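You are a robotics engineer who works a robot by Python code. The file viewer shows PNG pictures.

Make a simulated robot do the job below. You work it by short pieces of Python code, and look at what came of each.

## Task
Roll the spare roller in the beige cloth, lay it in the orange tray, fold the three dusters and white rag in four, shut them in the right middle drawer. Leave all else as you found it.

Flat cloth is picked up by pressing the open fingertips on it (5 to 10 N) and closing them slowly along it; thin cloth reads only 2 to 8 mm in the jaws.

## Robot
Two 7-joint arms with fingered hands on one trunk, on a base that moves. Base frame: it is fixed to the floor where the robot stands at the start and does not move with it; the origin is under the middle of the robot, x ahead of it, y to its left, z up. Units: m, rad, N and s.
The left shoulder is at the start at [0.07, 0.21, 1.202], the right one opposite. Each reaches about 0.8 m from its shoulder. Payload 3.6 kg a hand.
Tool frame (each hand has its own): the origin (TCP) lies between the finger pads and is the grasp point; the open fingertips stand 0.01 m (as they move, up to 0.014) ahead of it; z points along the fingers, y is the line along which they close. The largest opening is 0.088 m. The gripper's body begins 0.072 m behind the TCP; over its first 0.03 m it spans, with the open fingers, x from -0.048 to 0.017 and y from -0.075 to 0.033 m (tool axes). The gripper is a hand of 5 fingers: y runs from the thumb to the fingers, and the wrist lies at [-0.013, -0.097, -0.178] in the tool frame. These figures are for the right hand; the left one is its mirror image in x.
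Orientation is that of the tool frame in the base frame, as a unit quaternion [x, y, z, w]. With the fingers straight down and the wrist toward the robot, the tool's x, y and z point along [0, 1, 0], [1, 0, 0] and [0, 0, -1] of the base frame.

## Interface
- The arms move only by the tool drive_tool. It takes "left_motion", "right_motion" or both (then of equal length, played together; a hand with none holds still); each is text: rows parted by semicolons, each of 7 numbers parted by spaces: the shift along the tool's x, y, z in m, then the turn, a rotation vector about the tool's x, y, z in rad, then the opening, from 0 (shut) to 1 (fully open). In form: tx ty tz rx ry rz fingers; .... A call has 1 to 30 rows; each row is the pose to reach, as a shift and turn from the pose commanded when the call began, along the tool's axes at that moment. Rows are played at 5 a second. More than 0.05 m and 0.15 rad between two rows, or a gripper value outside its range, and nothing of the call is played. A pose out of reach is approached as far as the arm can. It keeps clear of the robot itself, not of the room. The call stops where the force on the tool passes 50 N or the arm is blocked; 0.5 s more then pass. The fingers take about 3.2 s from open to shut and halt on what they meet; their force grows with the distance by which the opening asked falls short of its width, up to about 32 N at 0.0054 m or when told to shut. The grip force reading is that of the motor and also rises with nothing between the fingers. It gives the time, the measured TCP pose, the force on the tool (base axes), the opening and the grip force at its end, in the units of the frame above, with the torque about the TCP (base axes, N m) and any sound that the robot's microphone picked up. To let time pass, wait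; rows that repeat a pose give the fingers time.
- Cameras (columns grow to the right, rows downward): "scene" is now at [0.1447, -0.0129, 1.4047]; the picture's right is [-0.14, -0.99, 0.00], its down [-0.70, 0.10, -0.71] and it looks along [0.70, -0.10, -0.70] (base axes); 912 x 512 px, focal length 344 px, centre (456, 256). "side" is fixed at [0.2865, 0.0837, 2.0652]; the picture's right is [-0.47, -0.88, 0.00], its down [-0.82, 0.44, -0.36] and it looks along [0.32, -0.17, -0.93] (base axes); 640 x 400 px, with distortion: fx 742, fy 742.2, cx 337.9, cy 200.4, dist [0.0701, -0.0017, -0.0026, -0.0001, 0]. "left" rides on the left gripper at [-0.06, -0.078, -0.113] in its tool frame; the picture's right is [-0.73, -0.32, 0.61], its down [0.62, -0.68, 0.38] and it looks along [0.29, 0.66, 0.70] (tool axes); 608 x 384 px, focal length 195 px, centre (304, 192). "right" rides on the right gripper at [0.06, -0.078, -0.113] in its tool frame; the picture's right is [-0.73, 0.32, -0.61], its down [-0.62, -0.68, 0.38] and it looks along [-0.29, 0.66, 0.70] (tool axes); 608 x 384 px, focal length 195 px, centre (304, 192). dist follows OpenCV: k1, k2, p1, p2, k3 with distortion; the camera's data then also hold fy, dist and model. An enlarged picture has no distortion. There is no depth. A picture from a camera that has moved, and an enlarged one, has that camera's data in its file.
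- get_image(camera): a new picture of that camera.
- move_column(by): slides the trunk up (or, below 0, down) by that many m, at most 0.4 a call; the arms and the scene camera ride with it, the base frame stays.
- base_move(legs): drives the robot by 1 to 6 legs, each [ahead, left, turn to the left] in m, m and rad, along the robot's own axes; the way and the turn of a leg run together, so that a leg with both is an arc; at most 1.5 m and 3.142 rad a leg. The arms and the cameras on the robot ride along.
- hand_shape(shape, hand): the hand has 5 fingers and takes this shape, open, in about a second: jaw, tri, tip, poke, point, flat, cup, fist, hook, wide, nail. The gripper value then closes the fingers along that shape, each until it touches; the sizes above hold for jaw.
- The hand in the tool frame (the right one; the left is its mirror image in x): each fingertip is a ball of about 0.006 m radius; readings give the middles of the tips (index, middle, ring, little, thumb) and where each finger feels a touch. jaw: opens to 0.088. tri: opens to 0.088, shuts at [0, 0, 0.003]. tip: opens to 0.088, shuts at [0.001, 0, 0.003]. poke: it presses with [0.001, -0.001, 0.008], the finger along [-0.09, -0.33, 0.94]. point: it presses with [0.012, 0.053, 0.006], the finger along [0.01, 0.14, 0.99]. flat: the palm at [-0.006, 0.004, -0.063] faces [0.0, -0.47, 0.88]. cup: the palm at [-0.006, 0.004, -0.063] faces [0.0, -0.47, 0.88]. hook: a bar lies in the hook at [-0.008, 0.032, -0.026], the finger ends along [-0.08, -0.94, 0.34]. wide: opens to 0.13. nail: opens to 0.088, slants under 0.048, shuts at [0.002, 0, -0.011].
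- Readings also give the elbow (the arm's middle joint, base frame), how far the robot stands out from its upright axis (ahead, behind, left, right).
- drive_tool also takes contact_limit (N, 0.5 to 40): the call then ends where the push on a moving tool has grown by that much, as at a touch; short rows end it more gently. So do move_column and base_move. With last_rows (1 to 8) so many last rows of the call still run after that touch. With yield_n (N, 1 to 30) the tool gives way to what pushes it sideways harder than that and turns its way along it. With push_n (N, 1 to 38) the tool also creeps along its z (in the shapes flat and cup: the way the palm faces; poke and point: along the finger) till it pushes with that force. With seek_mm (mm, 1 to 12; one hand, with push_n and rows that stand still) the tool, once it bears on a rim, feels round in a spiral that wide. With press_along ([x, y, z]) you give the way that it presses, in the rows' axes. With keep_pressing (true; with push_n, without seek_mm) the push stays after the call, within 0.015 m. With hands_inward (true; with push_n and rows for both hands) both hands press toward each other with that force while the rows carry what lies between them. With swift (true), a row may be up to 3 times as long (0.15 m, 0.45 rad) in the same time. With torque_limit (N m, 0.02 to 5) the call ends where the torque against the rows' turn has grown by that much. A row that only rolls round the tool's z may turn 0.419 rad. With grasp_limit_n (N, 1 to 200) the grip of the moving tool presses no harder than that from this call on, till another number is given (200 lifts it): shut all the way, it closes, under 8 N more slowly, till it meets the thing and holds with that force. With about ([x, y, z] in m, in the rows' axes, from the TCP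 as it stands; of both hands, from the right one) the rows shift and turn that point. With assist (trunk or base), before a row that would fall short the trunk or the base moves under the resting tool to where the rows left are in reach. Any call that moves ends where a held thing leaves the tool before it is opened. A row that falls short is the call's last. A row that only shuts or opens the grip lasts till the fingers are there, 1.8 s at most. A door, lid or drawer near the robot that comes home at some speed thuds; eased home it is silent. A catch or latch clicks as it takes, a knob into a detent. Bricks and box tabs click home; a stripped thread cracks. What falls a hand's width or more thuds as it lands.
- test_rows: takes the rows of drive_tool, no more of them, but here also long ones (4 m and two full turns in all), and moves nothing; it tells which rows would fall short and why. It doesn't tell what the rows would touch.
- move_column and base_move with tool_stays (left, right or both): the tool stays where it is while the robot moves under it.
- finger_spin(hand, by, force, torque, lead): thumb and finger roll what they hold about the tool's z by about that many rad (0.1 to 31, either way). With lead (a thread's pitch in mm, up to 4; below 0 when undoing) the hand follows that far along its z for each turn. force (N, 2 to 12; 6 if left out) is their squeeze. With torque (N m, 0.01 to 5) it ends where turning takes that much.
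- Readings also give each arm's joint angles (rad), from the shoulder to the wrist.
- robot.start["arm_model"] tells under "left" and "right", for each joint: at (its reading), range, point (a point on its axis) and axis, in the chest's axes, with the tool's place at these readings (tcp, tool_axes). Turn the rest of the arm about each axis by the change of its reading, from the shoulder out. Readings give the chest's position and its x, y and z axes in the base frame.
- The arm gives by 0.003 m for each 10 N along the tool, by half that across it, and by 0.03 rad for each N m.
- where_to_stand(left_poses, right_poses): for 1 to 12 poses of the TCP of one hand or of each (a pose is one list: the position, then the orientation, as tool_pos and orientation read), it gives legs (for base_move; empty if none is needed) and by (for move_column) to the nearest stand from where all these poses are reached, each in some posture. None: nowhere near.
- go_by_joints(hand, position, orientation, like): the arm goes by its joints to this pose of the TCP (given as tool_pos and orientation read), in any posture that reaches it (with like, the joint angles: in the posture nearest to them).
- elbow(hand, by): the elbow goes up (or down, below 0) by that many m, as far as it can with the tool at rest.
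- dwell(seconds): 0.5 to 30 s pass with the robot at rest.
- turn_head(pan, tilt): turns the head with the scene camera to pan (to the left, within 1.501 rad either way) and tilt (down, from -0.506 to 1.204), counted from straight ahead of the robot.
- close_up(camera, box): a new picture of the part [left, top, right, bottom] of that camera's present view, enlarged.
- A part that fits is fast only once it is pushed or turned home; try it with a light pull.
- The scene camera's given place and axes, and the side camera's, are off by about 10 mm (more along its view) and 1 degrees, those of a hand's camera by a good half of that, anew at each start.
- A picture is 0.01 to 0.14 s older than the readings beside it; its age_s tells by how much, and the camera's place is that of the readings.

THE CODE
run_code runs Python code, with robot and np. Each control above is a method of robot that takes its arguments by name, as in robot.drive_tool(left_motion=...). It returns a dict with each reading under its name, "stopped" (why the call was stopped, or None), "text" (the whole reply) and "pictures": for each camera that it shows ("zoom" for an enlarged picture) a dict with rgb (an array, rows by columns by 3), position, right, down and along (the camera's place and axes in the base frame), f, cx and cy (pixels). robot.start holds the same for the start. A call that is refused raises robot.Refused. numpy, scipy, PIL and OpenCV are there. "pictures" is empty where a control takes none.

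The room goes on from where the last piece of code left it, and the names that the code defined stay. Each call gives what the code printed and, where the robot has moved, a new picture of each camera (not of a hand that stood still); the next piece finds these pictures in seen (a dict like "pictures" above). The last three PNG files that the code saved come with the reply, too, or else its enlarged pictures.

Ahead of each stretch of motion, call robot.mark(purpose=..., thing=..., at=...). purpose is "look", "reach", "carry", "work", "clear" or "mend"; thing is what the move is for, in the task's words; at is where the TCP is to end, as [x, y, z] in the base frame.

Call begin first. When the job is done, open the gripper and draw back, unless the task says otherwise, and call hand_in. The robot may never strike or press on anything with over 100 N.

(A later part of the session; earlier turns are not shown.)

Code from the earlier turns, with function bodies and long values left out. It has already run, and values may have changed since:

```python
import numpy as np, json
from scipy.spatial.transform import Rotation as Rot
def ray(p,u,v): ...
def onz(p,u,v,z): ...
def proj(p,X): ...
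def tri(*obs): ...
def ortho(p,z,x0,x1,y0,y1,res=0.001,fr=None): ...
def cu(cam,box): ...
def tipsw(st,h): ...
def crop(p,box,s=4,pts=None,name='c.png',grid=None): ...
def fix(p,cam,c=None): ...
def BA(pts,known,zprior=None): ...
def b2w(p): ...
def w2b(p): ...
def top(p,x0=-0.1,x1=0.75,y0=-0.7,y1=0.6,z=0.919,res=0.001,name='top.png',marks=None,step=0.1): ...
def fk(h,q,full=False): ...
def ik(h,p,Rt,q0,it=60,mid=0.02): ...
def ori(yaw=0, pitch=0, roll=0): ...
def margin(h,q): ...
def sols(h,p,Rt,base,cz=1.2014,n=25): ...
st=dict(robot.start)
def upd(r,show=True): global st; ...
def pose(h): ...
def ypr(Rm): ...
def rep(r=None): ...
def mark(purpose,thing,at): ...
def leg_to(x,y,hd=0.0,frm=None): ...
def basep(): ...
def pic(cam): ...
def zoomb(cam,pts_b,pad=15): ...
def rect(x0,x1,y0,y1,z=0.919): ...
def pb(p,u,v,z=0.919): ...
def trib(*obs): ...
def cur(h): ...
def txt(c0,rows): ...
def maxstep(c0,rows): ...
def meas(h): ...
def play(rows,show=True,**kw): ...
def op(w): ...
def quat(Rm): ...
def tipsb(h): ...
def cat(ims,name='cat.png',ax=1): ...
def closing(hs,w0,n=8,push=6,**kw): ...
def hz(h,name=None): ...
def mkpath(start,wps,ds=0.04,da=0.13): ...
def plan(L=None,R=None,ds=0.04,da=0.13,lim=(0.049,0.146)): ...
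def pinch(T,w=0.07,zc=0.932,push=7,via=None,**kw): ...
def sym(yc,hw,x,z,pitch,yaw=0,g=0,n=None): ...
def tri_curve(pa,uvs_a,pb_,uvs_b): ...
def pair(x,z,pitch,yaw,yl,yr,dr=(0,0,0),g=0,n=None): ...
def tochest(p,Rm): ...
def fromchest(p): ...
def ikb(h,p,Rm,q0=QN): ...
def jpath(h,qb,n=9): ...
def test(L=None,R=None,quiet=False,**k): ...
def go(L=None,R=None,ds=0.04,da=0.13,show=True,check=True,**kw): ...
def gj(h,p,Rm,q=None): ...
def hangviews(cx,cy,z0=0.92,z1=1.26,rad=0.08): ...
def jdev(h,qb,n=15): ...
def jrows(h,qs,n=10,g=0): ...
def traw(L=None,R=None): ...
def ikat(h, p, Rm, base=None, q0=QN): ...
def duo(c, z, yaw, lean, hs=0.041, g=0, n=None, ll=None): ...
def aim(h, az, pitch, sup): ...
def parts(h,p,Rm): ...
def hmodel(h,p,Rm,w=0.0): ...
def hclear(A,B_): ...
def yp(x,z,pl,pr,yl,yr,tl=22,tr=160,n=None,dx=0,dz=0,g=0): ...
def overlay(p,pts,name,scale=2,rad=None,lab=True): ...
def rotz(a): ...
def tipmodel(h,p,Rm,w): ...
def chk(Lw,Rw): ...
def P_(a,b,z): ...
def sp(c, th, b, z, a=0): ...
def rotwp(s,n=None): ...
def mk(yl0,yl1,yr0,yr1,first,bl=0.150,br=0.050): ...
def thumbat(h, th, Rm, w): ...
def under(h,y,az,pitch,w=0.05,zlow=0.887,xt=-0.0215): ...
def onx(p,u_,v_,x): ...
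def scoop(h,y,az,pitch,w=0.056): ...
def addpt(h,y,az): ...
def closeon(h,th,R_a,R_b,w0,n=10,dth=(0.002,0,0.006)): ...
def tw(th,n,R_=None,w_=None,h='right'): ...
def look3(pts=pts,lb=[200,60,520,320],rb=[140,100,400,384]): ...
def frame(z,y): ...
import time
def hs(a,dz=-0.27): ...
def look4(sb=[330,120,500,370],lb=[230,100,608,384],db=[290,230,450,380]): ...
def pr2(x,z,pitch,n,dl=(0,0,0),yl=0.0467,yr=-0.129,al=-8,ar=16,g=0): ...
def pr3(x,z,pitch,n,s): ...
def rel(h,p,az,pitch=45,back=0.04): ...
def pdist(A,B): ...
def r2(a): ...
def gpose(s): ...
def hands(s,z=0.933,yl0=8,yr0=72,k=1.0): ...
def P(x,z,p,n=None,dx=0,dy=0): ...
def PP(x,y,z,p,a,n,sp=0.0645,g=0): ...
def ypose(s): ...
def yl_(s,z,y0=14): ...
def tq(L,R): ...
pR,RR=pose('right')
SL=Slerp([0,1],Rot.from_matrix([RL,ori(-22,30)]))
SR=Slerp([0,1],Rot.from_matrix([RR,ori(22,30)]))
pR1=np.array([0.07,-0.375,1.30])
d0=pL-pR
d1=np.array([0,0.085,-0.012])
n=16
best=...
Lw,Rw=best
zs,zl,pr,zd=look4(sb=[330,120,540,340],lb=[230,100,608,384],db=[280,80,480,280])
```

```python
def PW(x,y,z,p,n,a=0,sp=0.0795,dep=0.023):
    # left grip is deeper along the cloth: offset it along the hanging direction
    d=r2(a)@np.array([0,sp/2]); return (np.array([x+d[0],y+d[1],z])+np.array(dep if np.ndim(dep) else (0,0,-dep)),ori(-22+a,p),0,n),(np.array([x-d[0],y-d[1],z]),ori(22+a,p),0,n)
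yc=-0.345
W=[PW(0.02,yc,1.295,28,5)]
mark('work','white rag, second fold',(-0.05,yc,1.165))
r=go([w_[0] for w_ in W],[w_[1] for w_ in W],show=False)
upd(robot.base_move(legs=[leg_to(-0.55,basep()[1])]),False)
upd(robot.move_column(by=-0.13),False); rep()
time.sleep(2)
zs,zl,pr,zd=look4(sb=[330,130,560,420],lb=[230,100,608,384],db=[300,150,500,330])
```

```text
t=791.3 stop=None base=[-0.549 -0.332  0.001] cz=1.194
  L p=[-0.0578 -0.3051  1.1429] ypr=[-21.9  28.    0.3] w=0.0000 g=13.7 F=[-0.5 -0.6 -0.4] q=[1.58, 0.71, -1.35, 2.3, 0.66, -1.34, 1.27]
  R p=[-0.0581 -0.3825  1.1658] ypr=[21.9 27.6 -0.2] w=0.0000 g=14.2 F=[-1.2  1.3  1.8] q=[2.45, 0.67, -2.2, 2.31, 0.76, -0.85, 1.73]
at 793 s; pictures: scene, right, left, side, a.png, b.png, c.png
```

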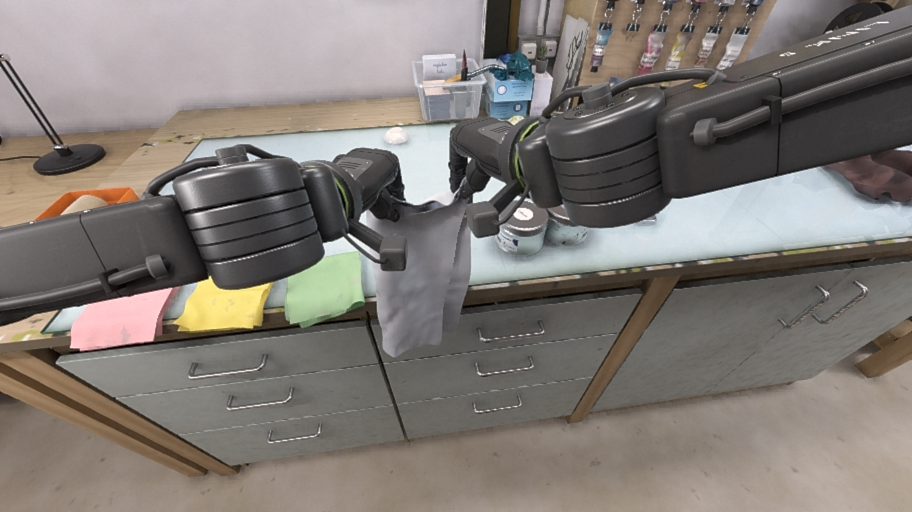

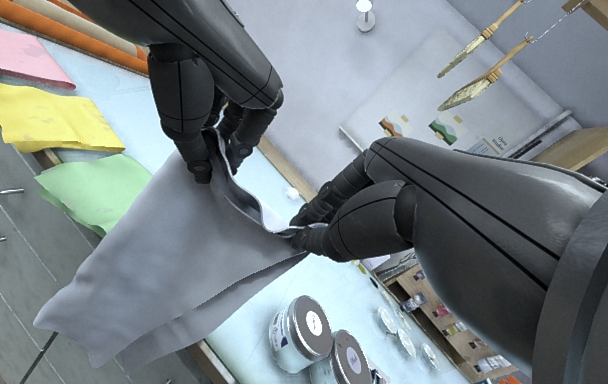

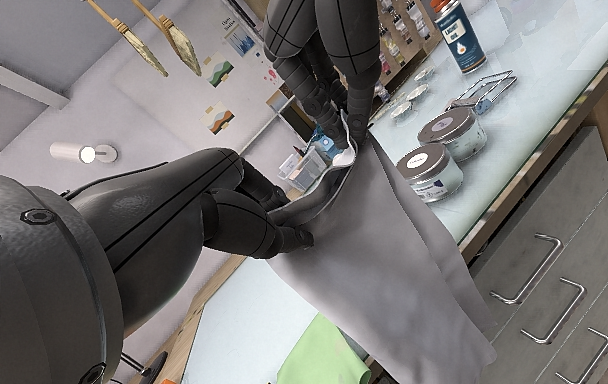

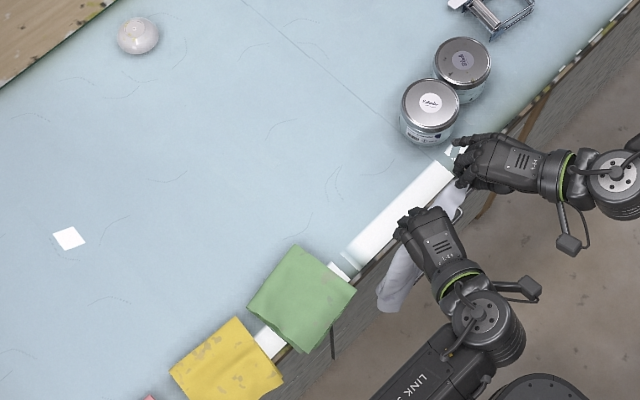

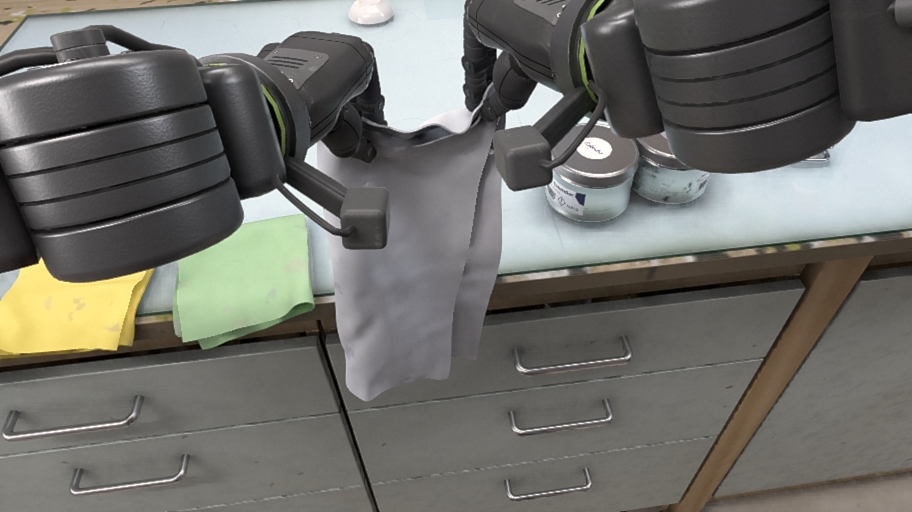

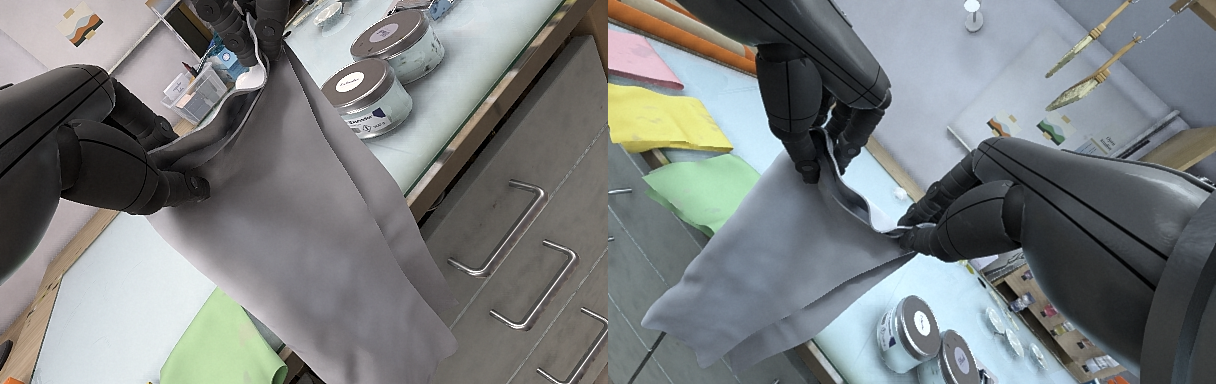

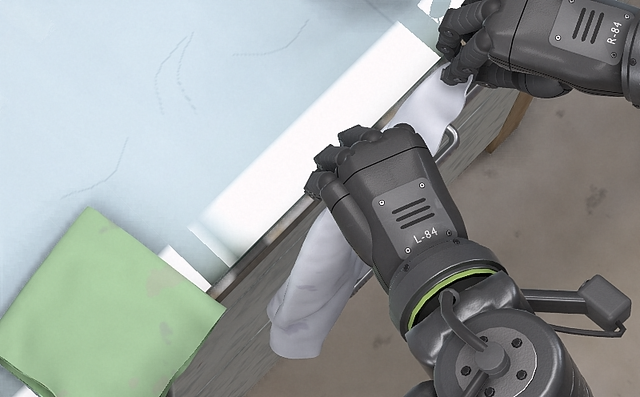

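```python
W=[PW(-0.048,yc,1.105,29,3),PW(0.02,yc,1.055,28,3,dep=(-0.005,0,-0.021)),PW(0.10,yc,1.02,25,3,dep=(-0.012,0,-0.016))]
mark('work','white rag, second fold',(0.27,yc,0.99))
r=go([w_[0] for w_ in W],[w_[1] for w_ in W],show=False)
upd(robot.base_move(legs=[leg_to(-0.42,basep()[1])]),False)
W=[PW(0.272,yc,0.997,26,3,dep=(-0.014,0,-0.014))]
r=go([w_[0] for w_ in W],[w_[1] for w_ in W])
zs,zl,pr,zd=look4(sb=[340,200,520,380],lb=[230,100,608,384],db=[240,80,460,290])
```

```text
t=798.2 stop=None base=[-0.419 -0.332  0.   ] cz=1.195
  L p=[ 0.2569 -0.3054  0.9843] ypr=[-21.9  26.1  -0. ] w=0.0000 g=14.3 F=[ 0.2 -2.1 -0.4] q=[1.35, 0.49, -1.54, 1.48, 0.45, -0.7, 1.11]
  R p=[ 0.2706 -0.3847  0.9979] ypr=[22.2 25.8  0. ] w=0.0000 g=13.9 F=[-2.3  2.6  1.9] q=[1.81, 0.42, -2.2, 1.45, 0.4, -0.44, 1.72]
  | left joints allow a turn about the tool's z of: [0.524, -2.094] | right joints allow a turn about the tool's z of: [2.094, -1.571]
at 798 s; pictures: scene, right, left, side, a.png, b.png, c.png
```

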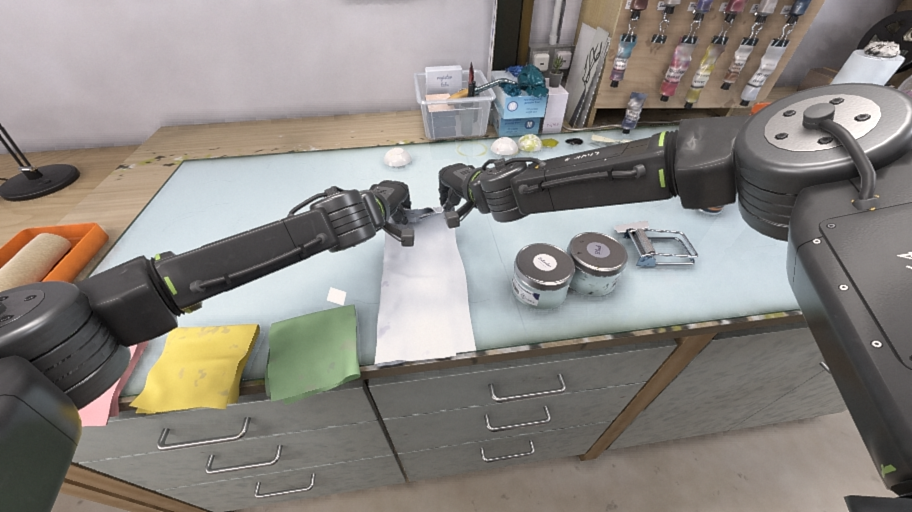

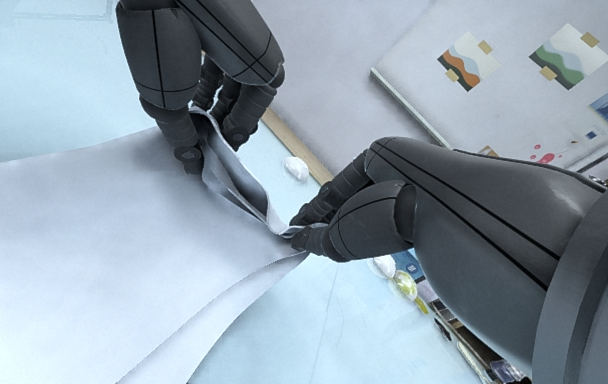

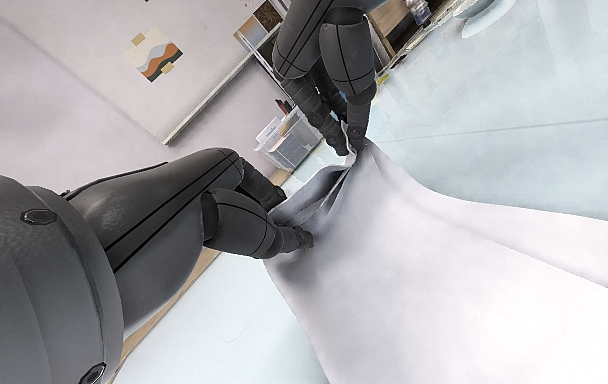

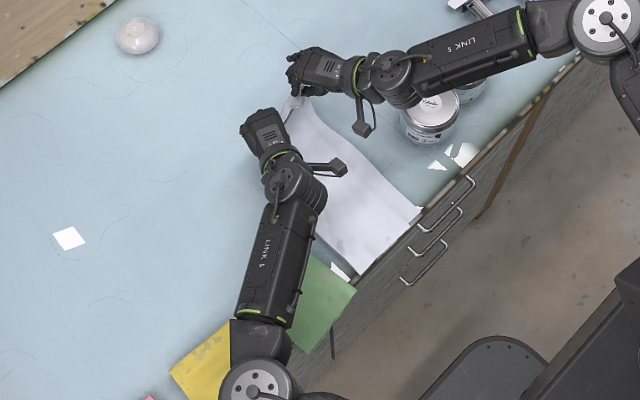

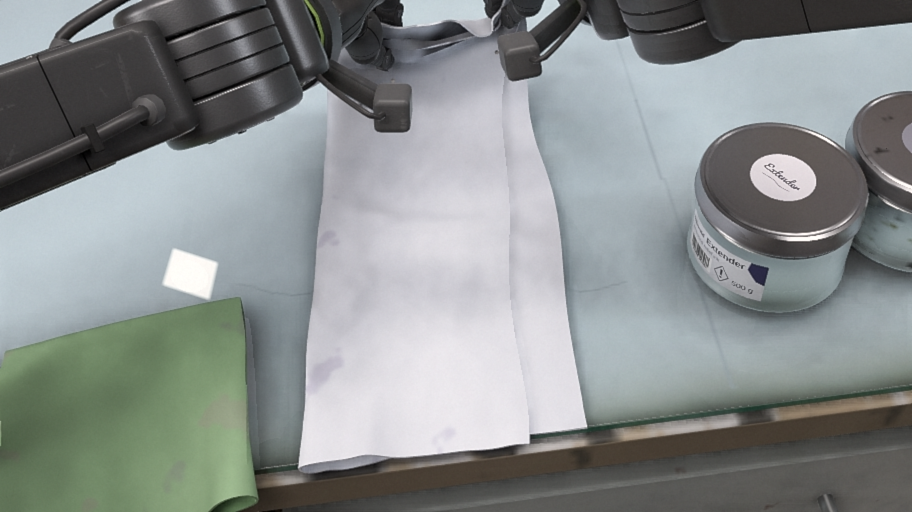

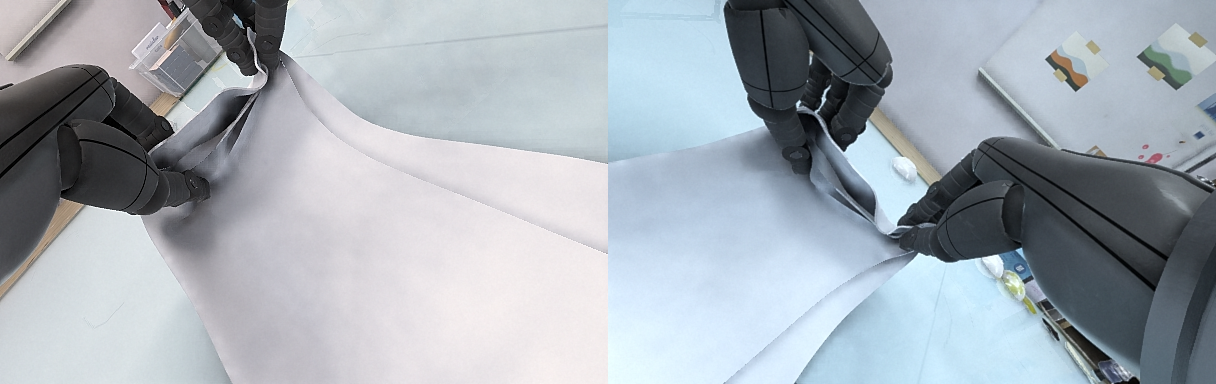

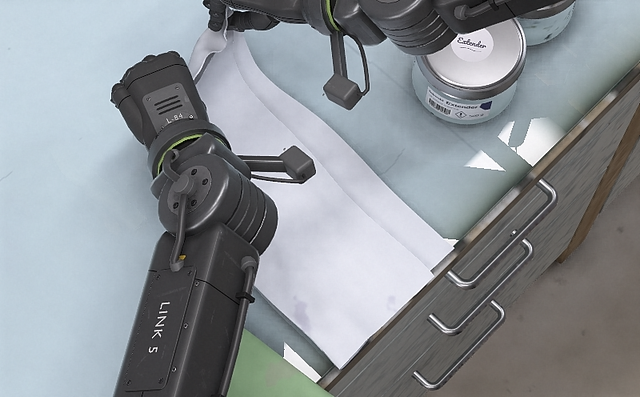

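```python
A=trib((zs,300,467),(zd,338,368)); B=trib((zs,529,443),(zd,436,275)); C=trib((zs,587,428),(zd,456,247)); print(A,B,C)
print([pb(zs,u,v,0.924).round(3) for u,v in [(317,250),(510,250),(562,250)]])
xe=(A[0][0]+B[0][0]+C[0][0])/3; yf=(B[0][1]+C[0][1])/2+0.012+0.0395; print(xe,yf)
W=[PW(0.238,yc+0.002,1.035,27,2,sp=0.078,dep=(-0.006,0,-0.019)),PW(0.165,yc+(yf-yc)*0.5,1.066,30,2,sp=0.078,dep=(0.002,0,-0.021)),PW(0.095,yc+(yf-yc)*0.8,1.046,34,2,sp=0.078,dep=(0.011,0,-0.017)),PW(0.042,yf,0.998,39,2,sp=0.078,dep=(0.018,0,-0.011)),PW(xe+0.016,yf,0.957,43,2,sp=0.078,dep=(0.019,0,-0.004))]
print(chk([w_[0] for w_ in W],[w_[1] for w_ in W]))
mark('work','white rag, second fold',(xe+0.025,yf,0.955))
r=go([w_[0] for w_ in W],[w_[1] for w_ in W])
WB=[(-0.04,-0.24,0.9),(-0.04,-0.43,0.9),(0.19,-0.24,0.94),(0.19,-0.43,0.94)]
zs,zl,zr,zd=look3(WB,lb=[240,120,460,330],rb=[150,100,370,330])
```

```text
(array([-0.0064, -0.2457,  0.9249]), [0.0001, 0.0001]) (array([-0.0102, -0.364 ,  0.9263]), [0.0006, 0.0006]) (array([-0.005 , -0.3957,  0.9245]), [0.0007, 0.0007])
[array([ 0.139, -0.252,  0.924]), array([ 0.122, -0.37 ,  0.924]), array([ 0.117, -0.402,  0.924])]
-0.007162197047450004 -0.32835771430667754
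(10, np.float64(0.08), np.float64(0.081), np.float64(0.02), 1)
t=801.5 stop=None base=[-0.421 -0.332  0.   ] cz=1.194
  L p=[ 0.0283 -0.2878  0.9528] ypr=[-22.4  42.7   0.2] w=0.0000 g=14.0 F=[-0.5 -0.5 -0.1] q=[0.94, 0.83, -1.64, 2.35, -0.52, -1.17, 1.57]
  R p=[ 0.0095 -0.3669  0.9557] ypr=[22.  43.2 -0.2] w=0.0000 g=13.7 F=[-1.   1.1  2.7] q=[1.29, 0.72, -2.05, 2.4, -0.52, -1.41, 1.81]
  | left joints allow a turn about the tool's z of: [1.92, -1.222] | right joints allow a turn about the tool's z of: [1.222, -1.92]
at 801 s; pictures: scene, right, left, side, a.png, b.png, c.png
```

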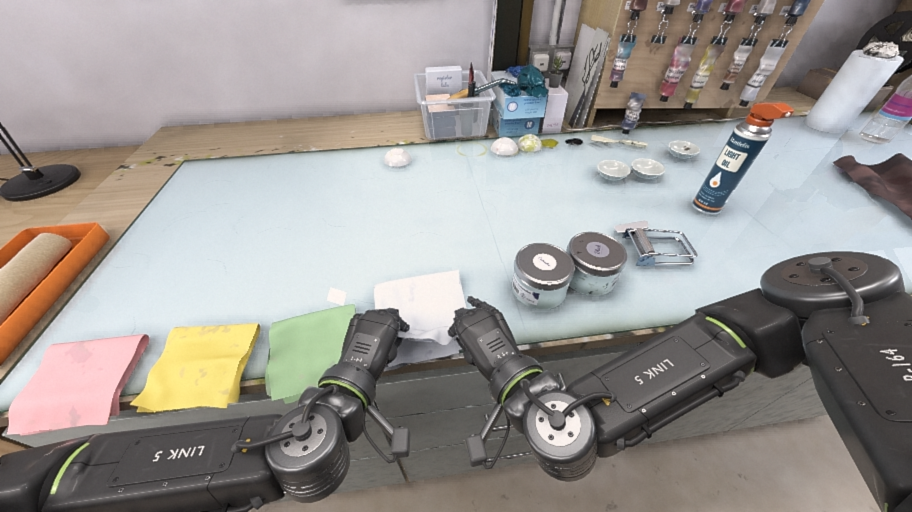

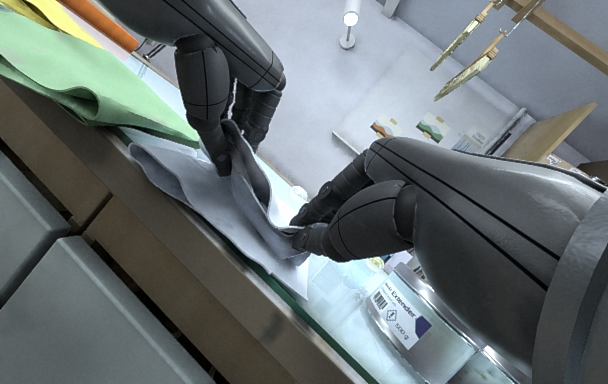

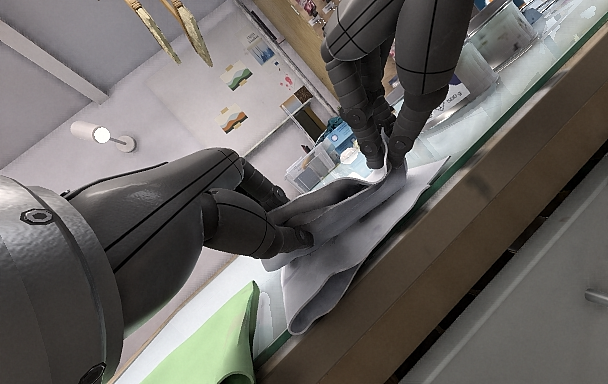

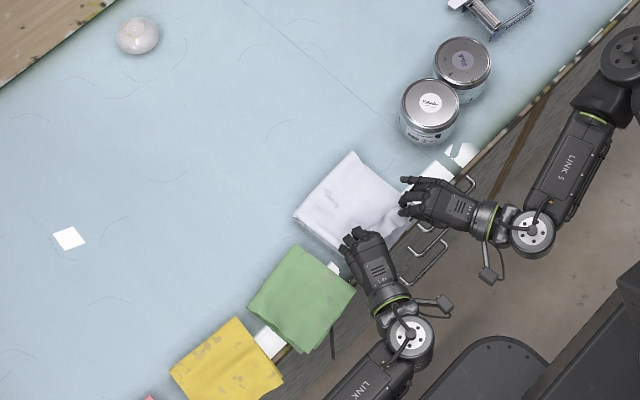

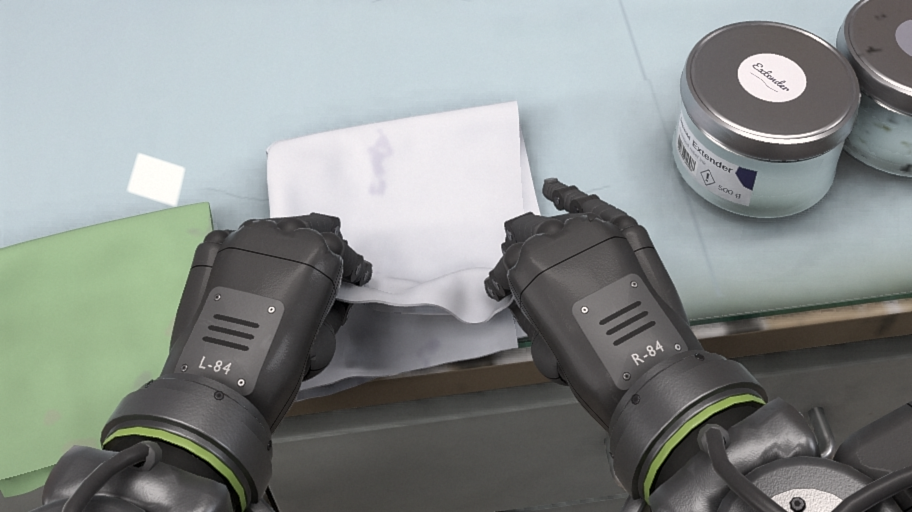

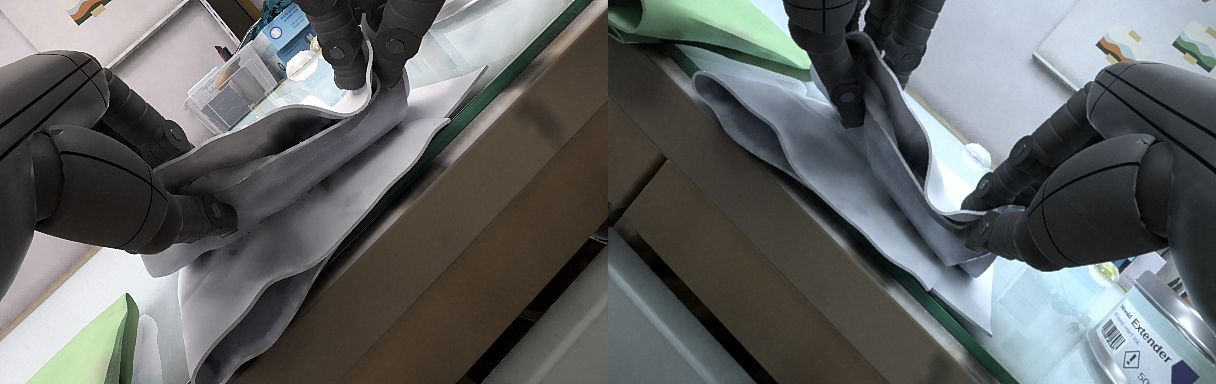

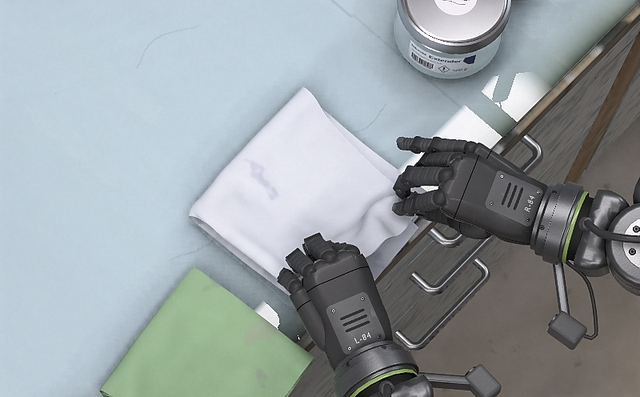

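```python
print('lower: crease',trib((zl,192,384),(zr,84,80)),'l2 corner',trib((zl,449,121),(zr,324,288),(zs,517,347)),'l1 corner',trib((zl,487,66),(zr,383,336)))
print('crease2',trib((zs,267,147),(zd,189,214)),trib((zs,517,101),(zd,303,87)))
print('upper edge',tri_curve(zs,[(345,295),(390,302),(435,306),(470,320),(500,308)],zl,[(155,170),(200,145),(250,117),(300,104),(350,113),(372,98),(372,65)]).round(4))
print('upper crease corner',trib((zl,148,275),(zr,203,70)))
```

```text
lower: crease (array([-0.02  , -0.2531,  0.9272]), [0.0015, 0.0015]) l2 corner (array([-0.0058, -0.3682,  0.9238]), [0.0009, 0.001, 0.0007]) l1 corner (array([ 0.0034, -0.399 ,  0.9232]), [0.0002, 0.0002])
crease2 (array([ 0.1408, -0.2403,  0.9292]), [0.0003, 0.0003]) (array([ 0.1523, -0.3917,  0.9334]), [0.0001, 0.0001])
upper edge [[ 0.0023 -0.2886  0.9766  0.    ]
 [-0.0018 -0.3089  0.9724  0.0001]
 [-0.0023 -0.3296  0.9649  0.0001]
 [-0.0016 -0.3459  0.9472  0.0001]
 [ 0.0015 -0.3613  0.9494  0.    ]]
upper crease corner (array([ 0.0345, -0.2475,  0.9458]), [0.0009, 0.0009])
at 801 s; pictures: none, as the robot has not moved
```

```python
def rel2(h,p,az,back,pitch=45):
    Rm=ori(az,pitch); th=np.array(p)+Rm@np.array([0,-0.0065,0.002])
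    return [(np.array(p),Rm,0,2),(thumbat(h,th,Rm,0.026),Rm,op(0.026),4),(thumbat(h,th+[-back+0.018,0,0.001],Rm,0.028),Rm,op(0.028),3),(thumbat(h,th+[-back,0,0.018],Rm,0.028),Rm,op(0.028),2)]
Lw=rel2('left',(0.019,-0.289,0.942),-22,0.062); Rw=rel2('right',(0.009,-0.369,0.941),22,0.045)
print(test(Lw,Rw),chk(Lw,Rw))
mark('clear','white rag',(-0.033,-0.33,0.97))
r=go(Lw,Rw)
zs,zl,zr,zd=look3(WB,lb=[240,120,460,330],rb=[150,100,370,330])
```

```text
11 rows: left hand would fall short: row 11 (row 11: joint 4 at its end (1 is at the shoulder); short by 0.004 m and 0.0 rad; the last pose is in reach with the trunk moved by 0.05 m; with assist the robot looks for a place from which the rows are in reach)
False (11, np.float64(0.073), np.float64(0.081), np.float64(0.022), 7)
11 rows: left hand would fall short: row 11 (row 11: joint 4 at its end (1 is at the shoulder); short by 0.004 m and 0.0 rad; the last pose is in reach with the trunk moved by 0.05 m; with assist the robot looks for a place from which the rows are in reach)
Traceback (most recent call last):
  File "code379", line 7, in <module>
    r=go(Lw,Rw)
  File "code97", line 9, in go
    if check and not test(L,R,quiet=True,ds=ds,da=da): raise RuntimeError('not in reach; nothing moved')
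                                                       ^^^^^^^^^^^^^^^^^^^^^^^^^^^^^^^^^^^^^^^^^^^^^^^^^
RuntimeError: not in reach; nothing moved
at 801 s; pictures: scene, side
```

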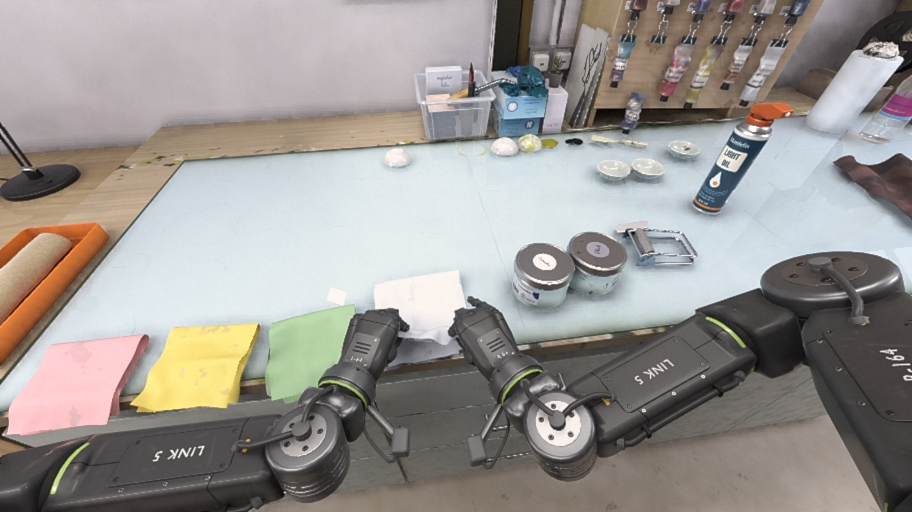

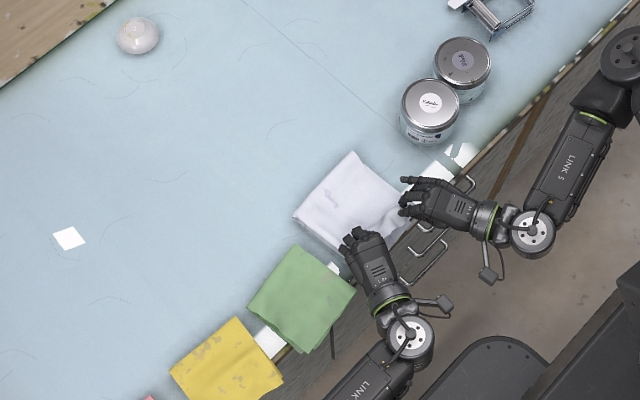

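```python
r=go(Lw[:3],Rw[:3])
upd(robot.base_move(legs=[leg_to(basep()[0]-0.05,basep()[1])]),False); rep()
zs,zl,zr,zd=look3(WB,lb=[280,150,480,330],rb=[130,130,350,330])
```

```text
t=803.7 stop=None base=[-0.422 -0.332  0.   ] cz=1.194
  L p=[-0.0165 -0.2924  0.9529] ypr=[-21.6  45.2  -0.4] w=0.0283 g=0.0 F=[-0.7 -0.3 -0.3] q=[0.75, 0.82, -1.61, 2.44, -0.7, -1.24, 1.5]
  R p=[-0.0091 -0.3649  0.9524] ypr=[21.9 44.8 -0.1] w=0.0277 g=0.0 F=[-0.3  0.9  2. ] q=[0.97, 0.78, -1.81, 2.42, -0.65, -1.34, 1.62]
  | left joints allow a turn about the tool's z of: [1.92, -1.222] | right joints allow a turn about the tool's z of: [1.222, -1.92]
t=805.4 stop=None base=[-0.471 -0.332  0.001] cz=1.194
  L p=[-0.0652 -0.2925  0.9523] ypr=[-21.6  45.1  -0.3] w=0.0283 g=0.1 F=[-0.1  0.7 -0.3] q=[0.75, 0.82, -1.61, 2.44, -0.7, -1.24, 1.51]
  R p=[-0.0579 -0.365   0.9519] ypr=[21.9 44.7  0. ] w=0.0283 g=0.1 F=[-0.9  0.7  2.4] q=[0.97, 0.78, -1.81, 2.42, -0.65, -1.34, 1.62]
at 805 s; pictures: scene, right, left, side, a.png, b.png, c.png
```

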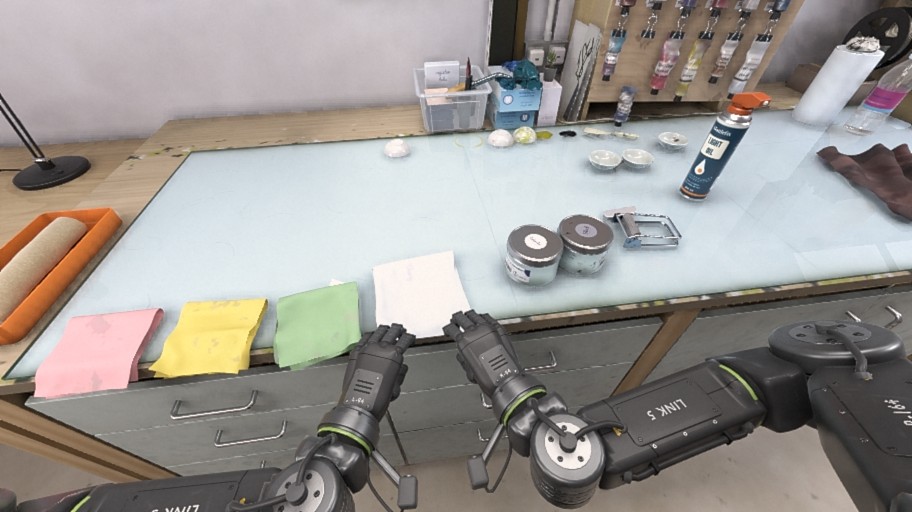

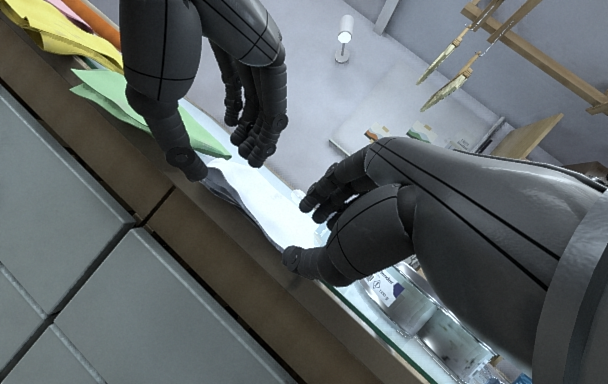

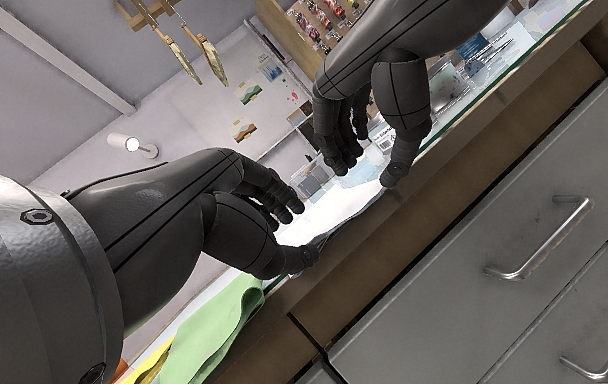

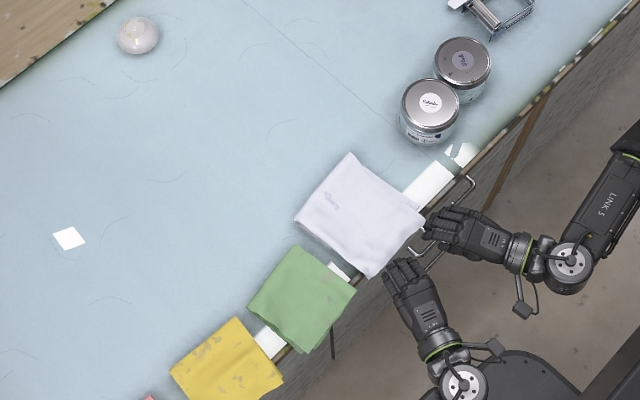

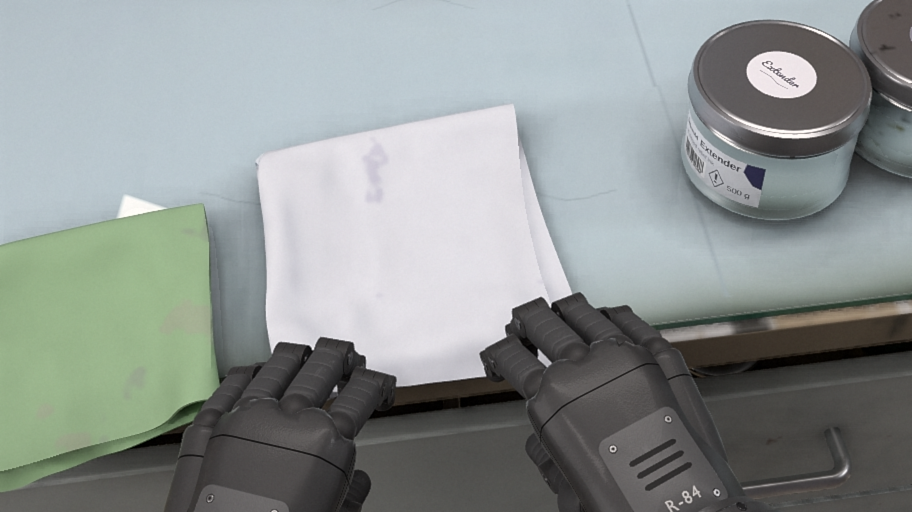

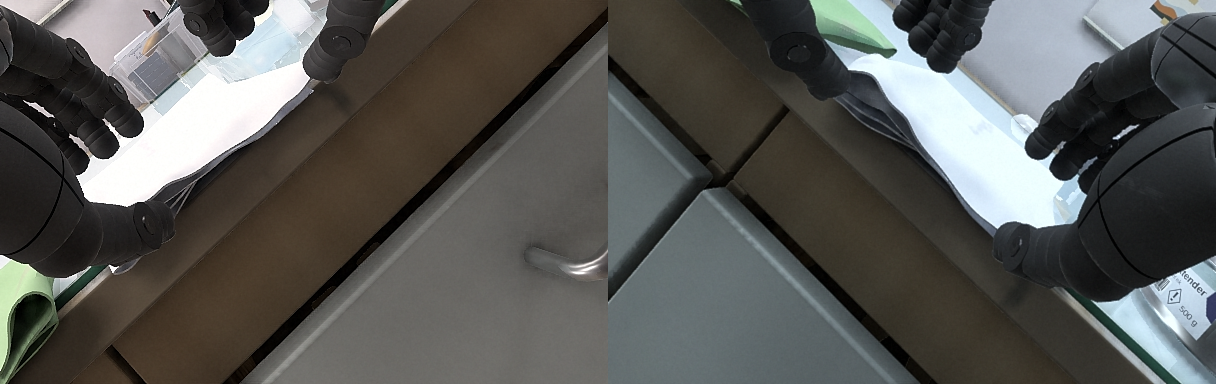

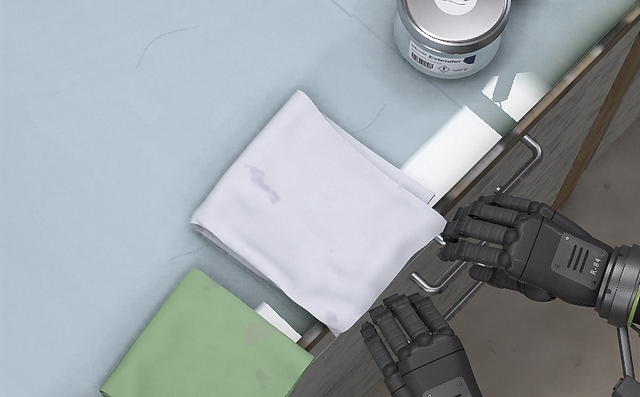

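```python
from PIL import Image
a=robot.get_image(camera='scene'); b=robot.get_image(camera='side')
Image.fromarray(a['pictures']['scene']['rgb']).resize((1368,768)).save('s1.png')
Image.fromarray(b['pictures']['side']['rgb']).resize((1280,800)).save('s2.png')
```

```text
at 805 s; pictures: s1.png, s2.png
```

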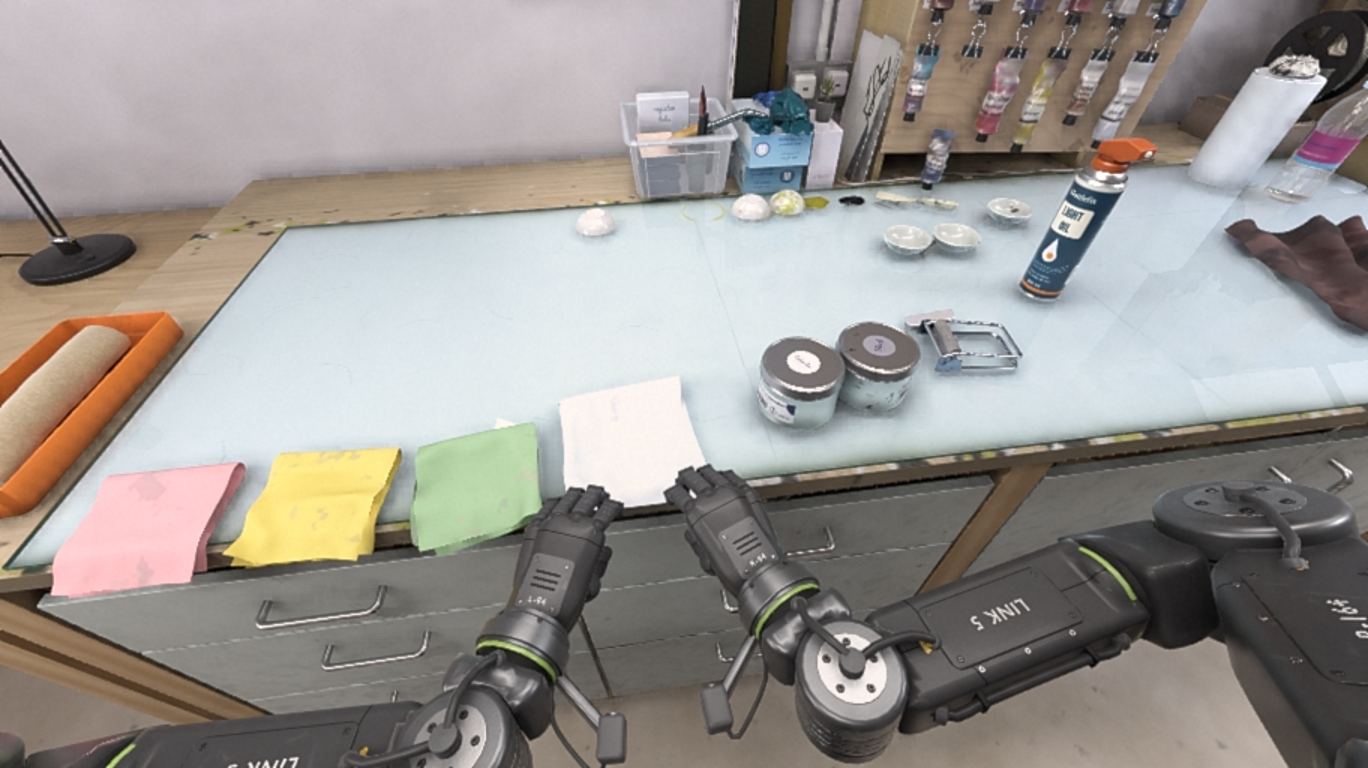

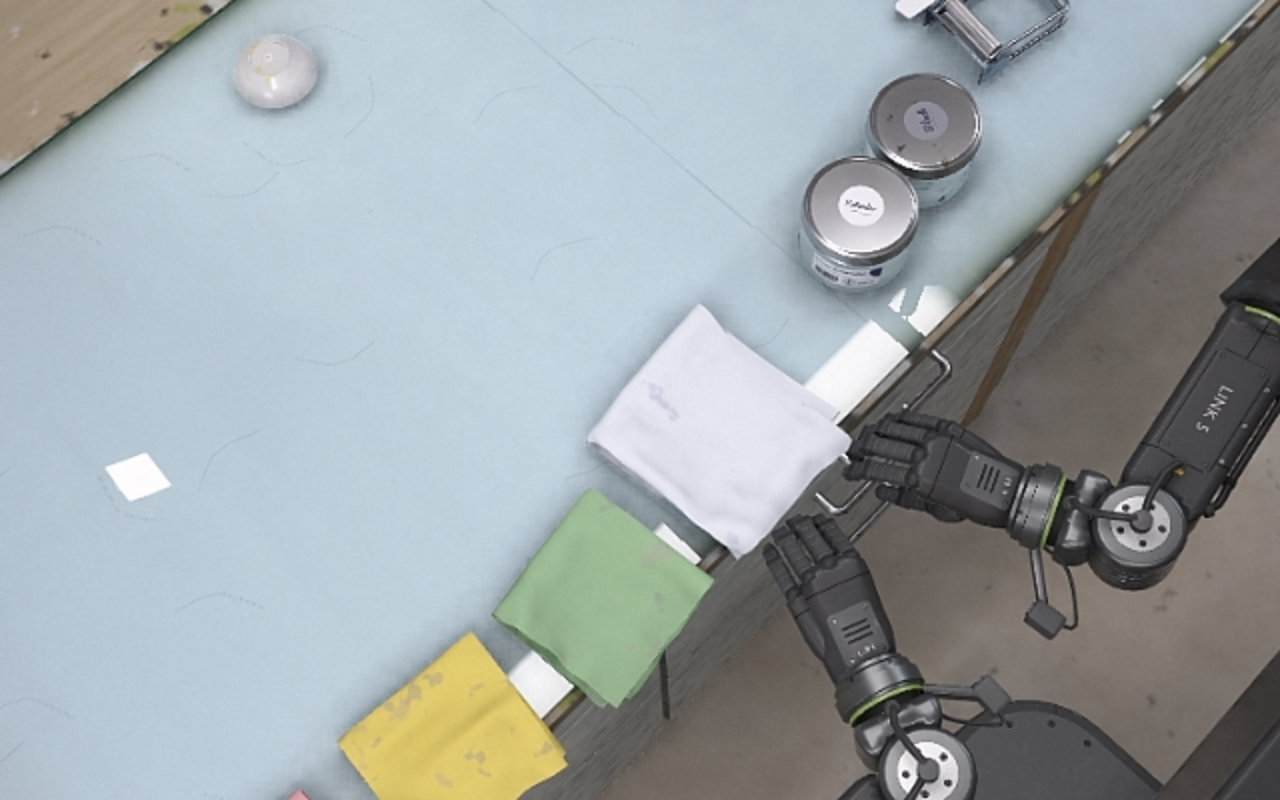

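```python
rep()
pl=pic('left'); pr=pic('right')
Image.fromarray(np.hstack([pl['rgb'],pr['rgb']])).resize((1824,576)).save('a.png')
pts=[(-0.04,-0.22,0.90),(-0.04,-0.42,0.90),(0.03,-0.22,0.93),(0.03,-0.42,0.93)]
zs=zoomb('scene',pts); Image.fromarray(zs['rgb']).save('b.png')
zd=zoomb('side',pts); Image.fromarray(zd['rgb']).save('c.png')
print(zs['rgb'].shape,zd['rgb'].shape)
print({k:st[k] for k in st if 'stands' in k or 'trunk' in k or 'head' in k})
```

```text
t=805.4 stop=None base=[-0.471 -0.332  0.001] cz=1.194
  L p=[-0.0652 -0.2925  0.9523] ypr=[-21.6  45.1  -0.3] w=0.0283 g=0.1 F=[-0.1  0.7 -0.3] q=[0.75, 0.82, -1.61, 2.44, -0.7, -1.24, 1.51]
  R p=[-0.0579 -0.365   0.9519] ypr=[21.9 44.7  0. ] w=0.0283 g=0.1 F=[-0.9  0.7  2.4] q=[0.97, 0.78, -1.81, 2.42, -0.65, -1.34, 1.62]
(512, 912, 3) (397, 640, 3)
{'trunk travel left (down, up)': [-0.73, 0.21], 'robot x, y, heading': [0.1215, -0.3084, 0.304], 'stands out': [0.45, 0.27, 0.48, 0.47], 'head pan, tilt': [-0.136, 0.778]}
at 805 s; pictures: a.png, b.png, c.png
```

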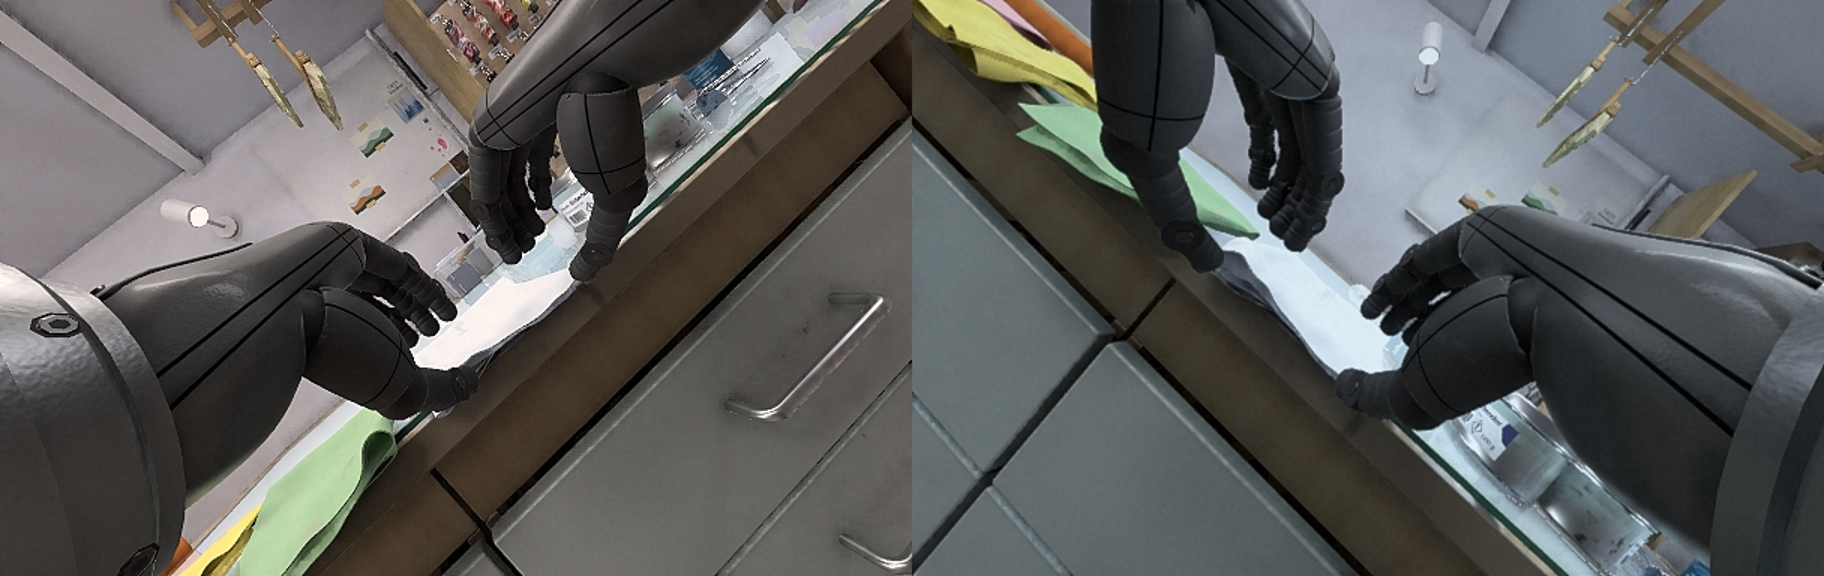

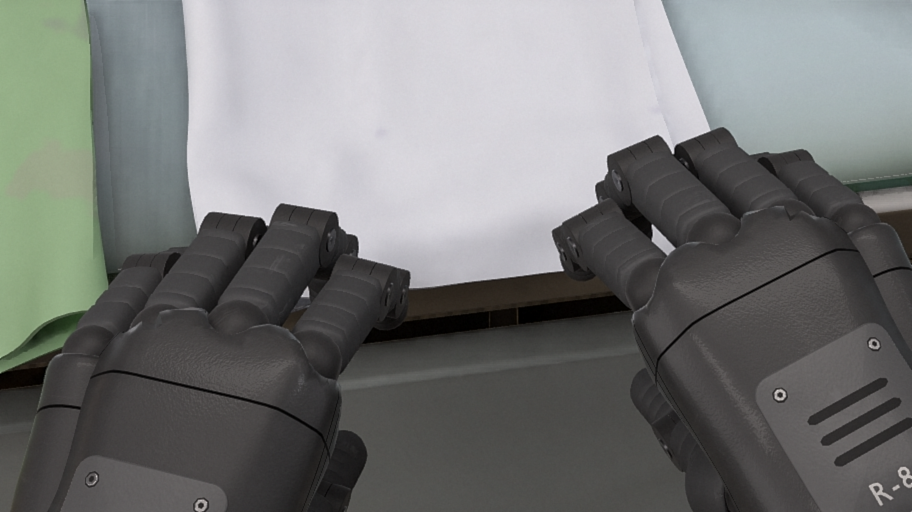

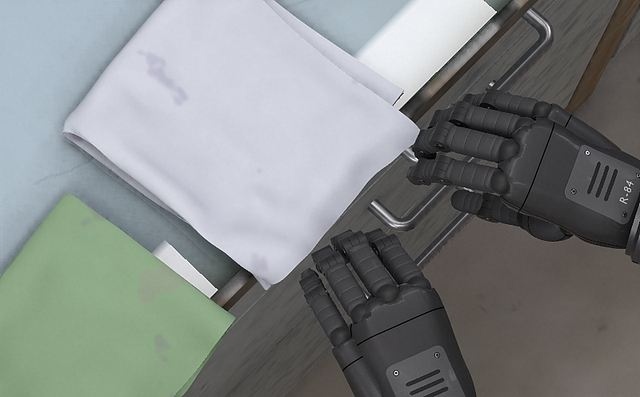

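```python
zl=fix(cu('left',[260,150,420,290]),'left'); zr=fix(cu('right',[180,140,340,280]),'right')
Image.fromarray(zl['rgb']).resize((zl['rgb'].shape[1]*2,zl['rgb'].shape[0]*2)).save('a.png')
Image.fromarray(zr['rgb']).resize((zr['rgb'].shape[1]*2,zr['rgb'].shape[0]*2)).save('b.png')
print(zl['rgb'].shape,zr['rgb'].shape)
for uv in [(272,290),(330,232),(375,180),(420,130),(403,95),(400,108)]:
    print(uv,pb(zd,*uv,0.923).round(3))
```

```text
(384, 608, 3) (384, 608, 3)
(272, 290) [-0.024 -0.253  0.923]
(330, 232) [-0.025 -0.304  0.923]
(375, 180) [-0.022 -0.347  0.923]
(420, 130) [-0.02  -0.39   0.923]
(403, 95) [ 0.003 -0.4    0.923]
(400, 108) [-0.001 -0.392  0.923]
at 805 s; pictures: a.png, b.png
```

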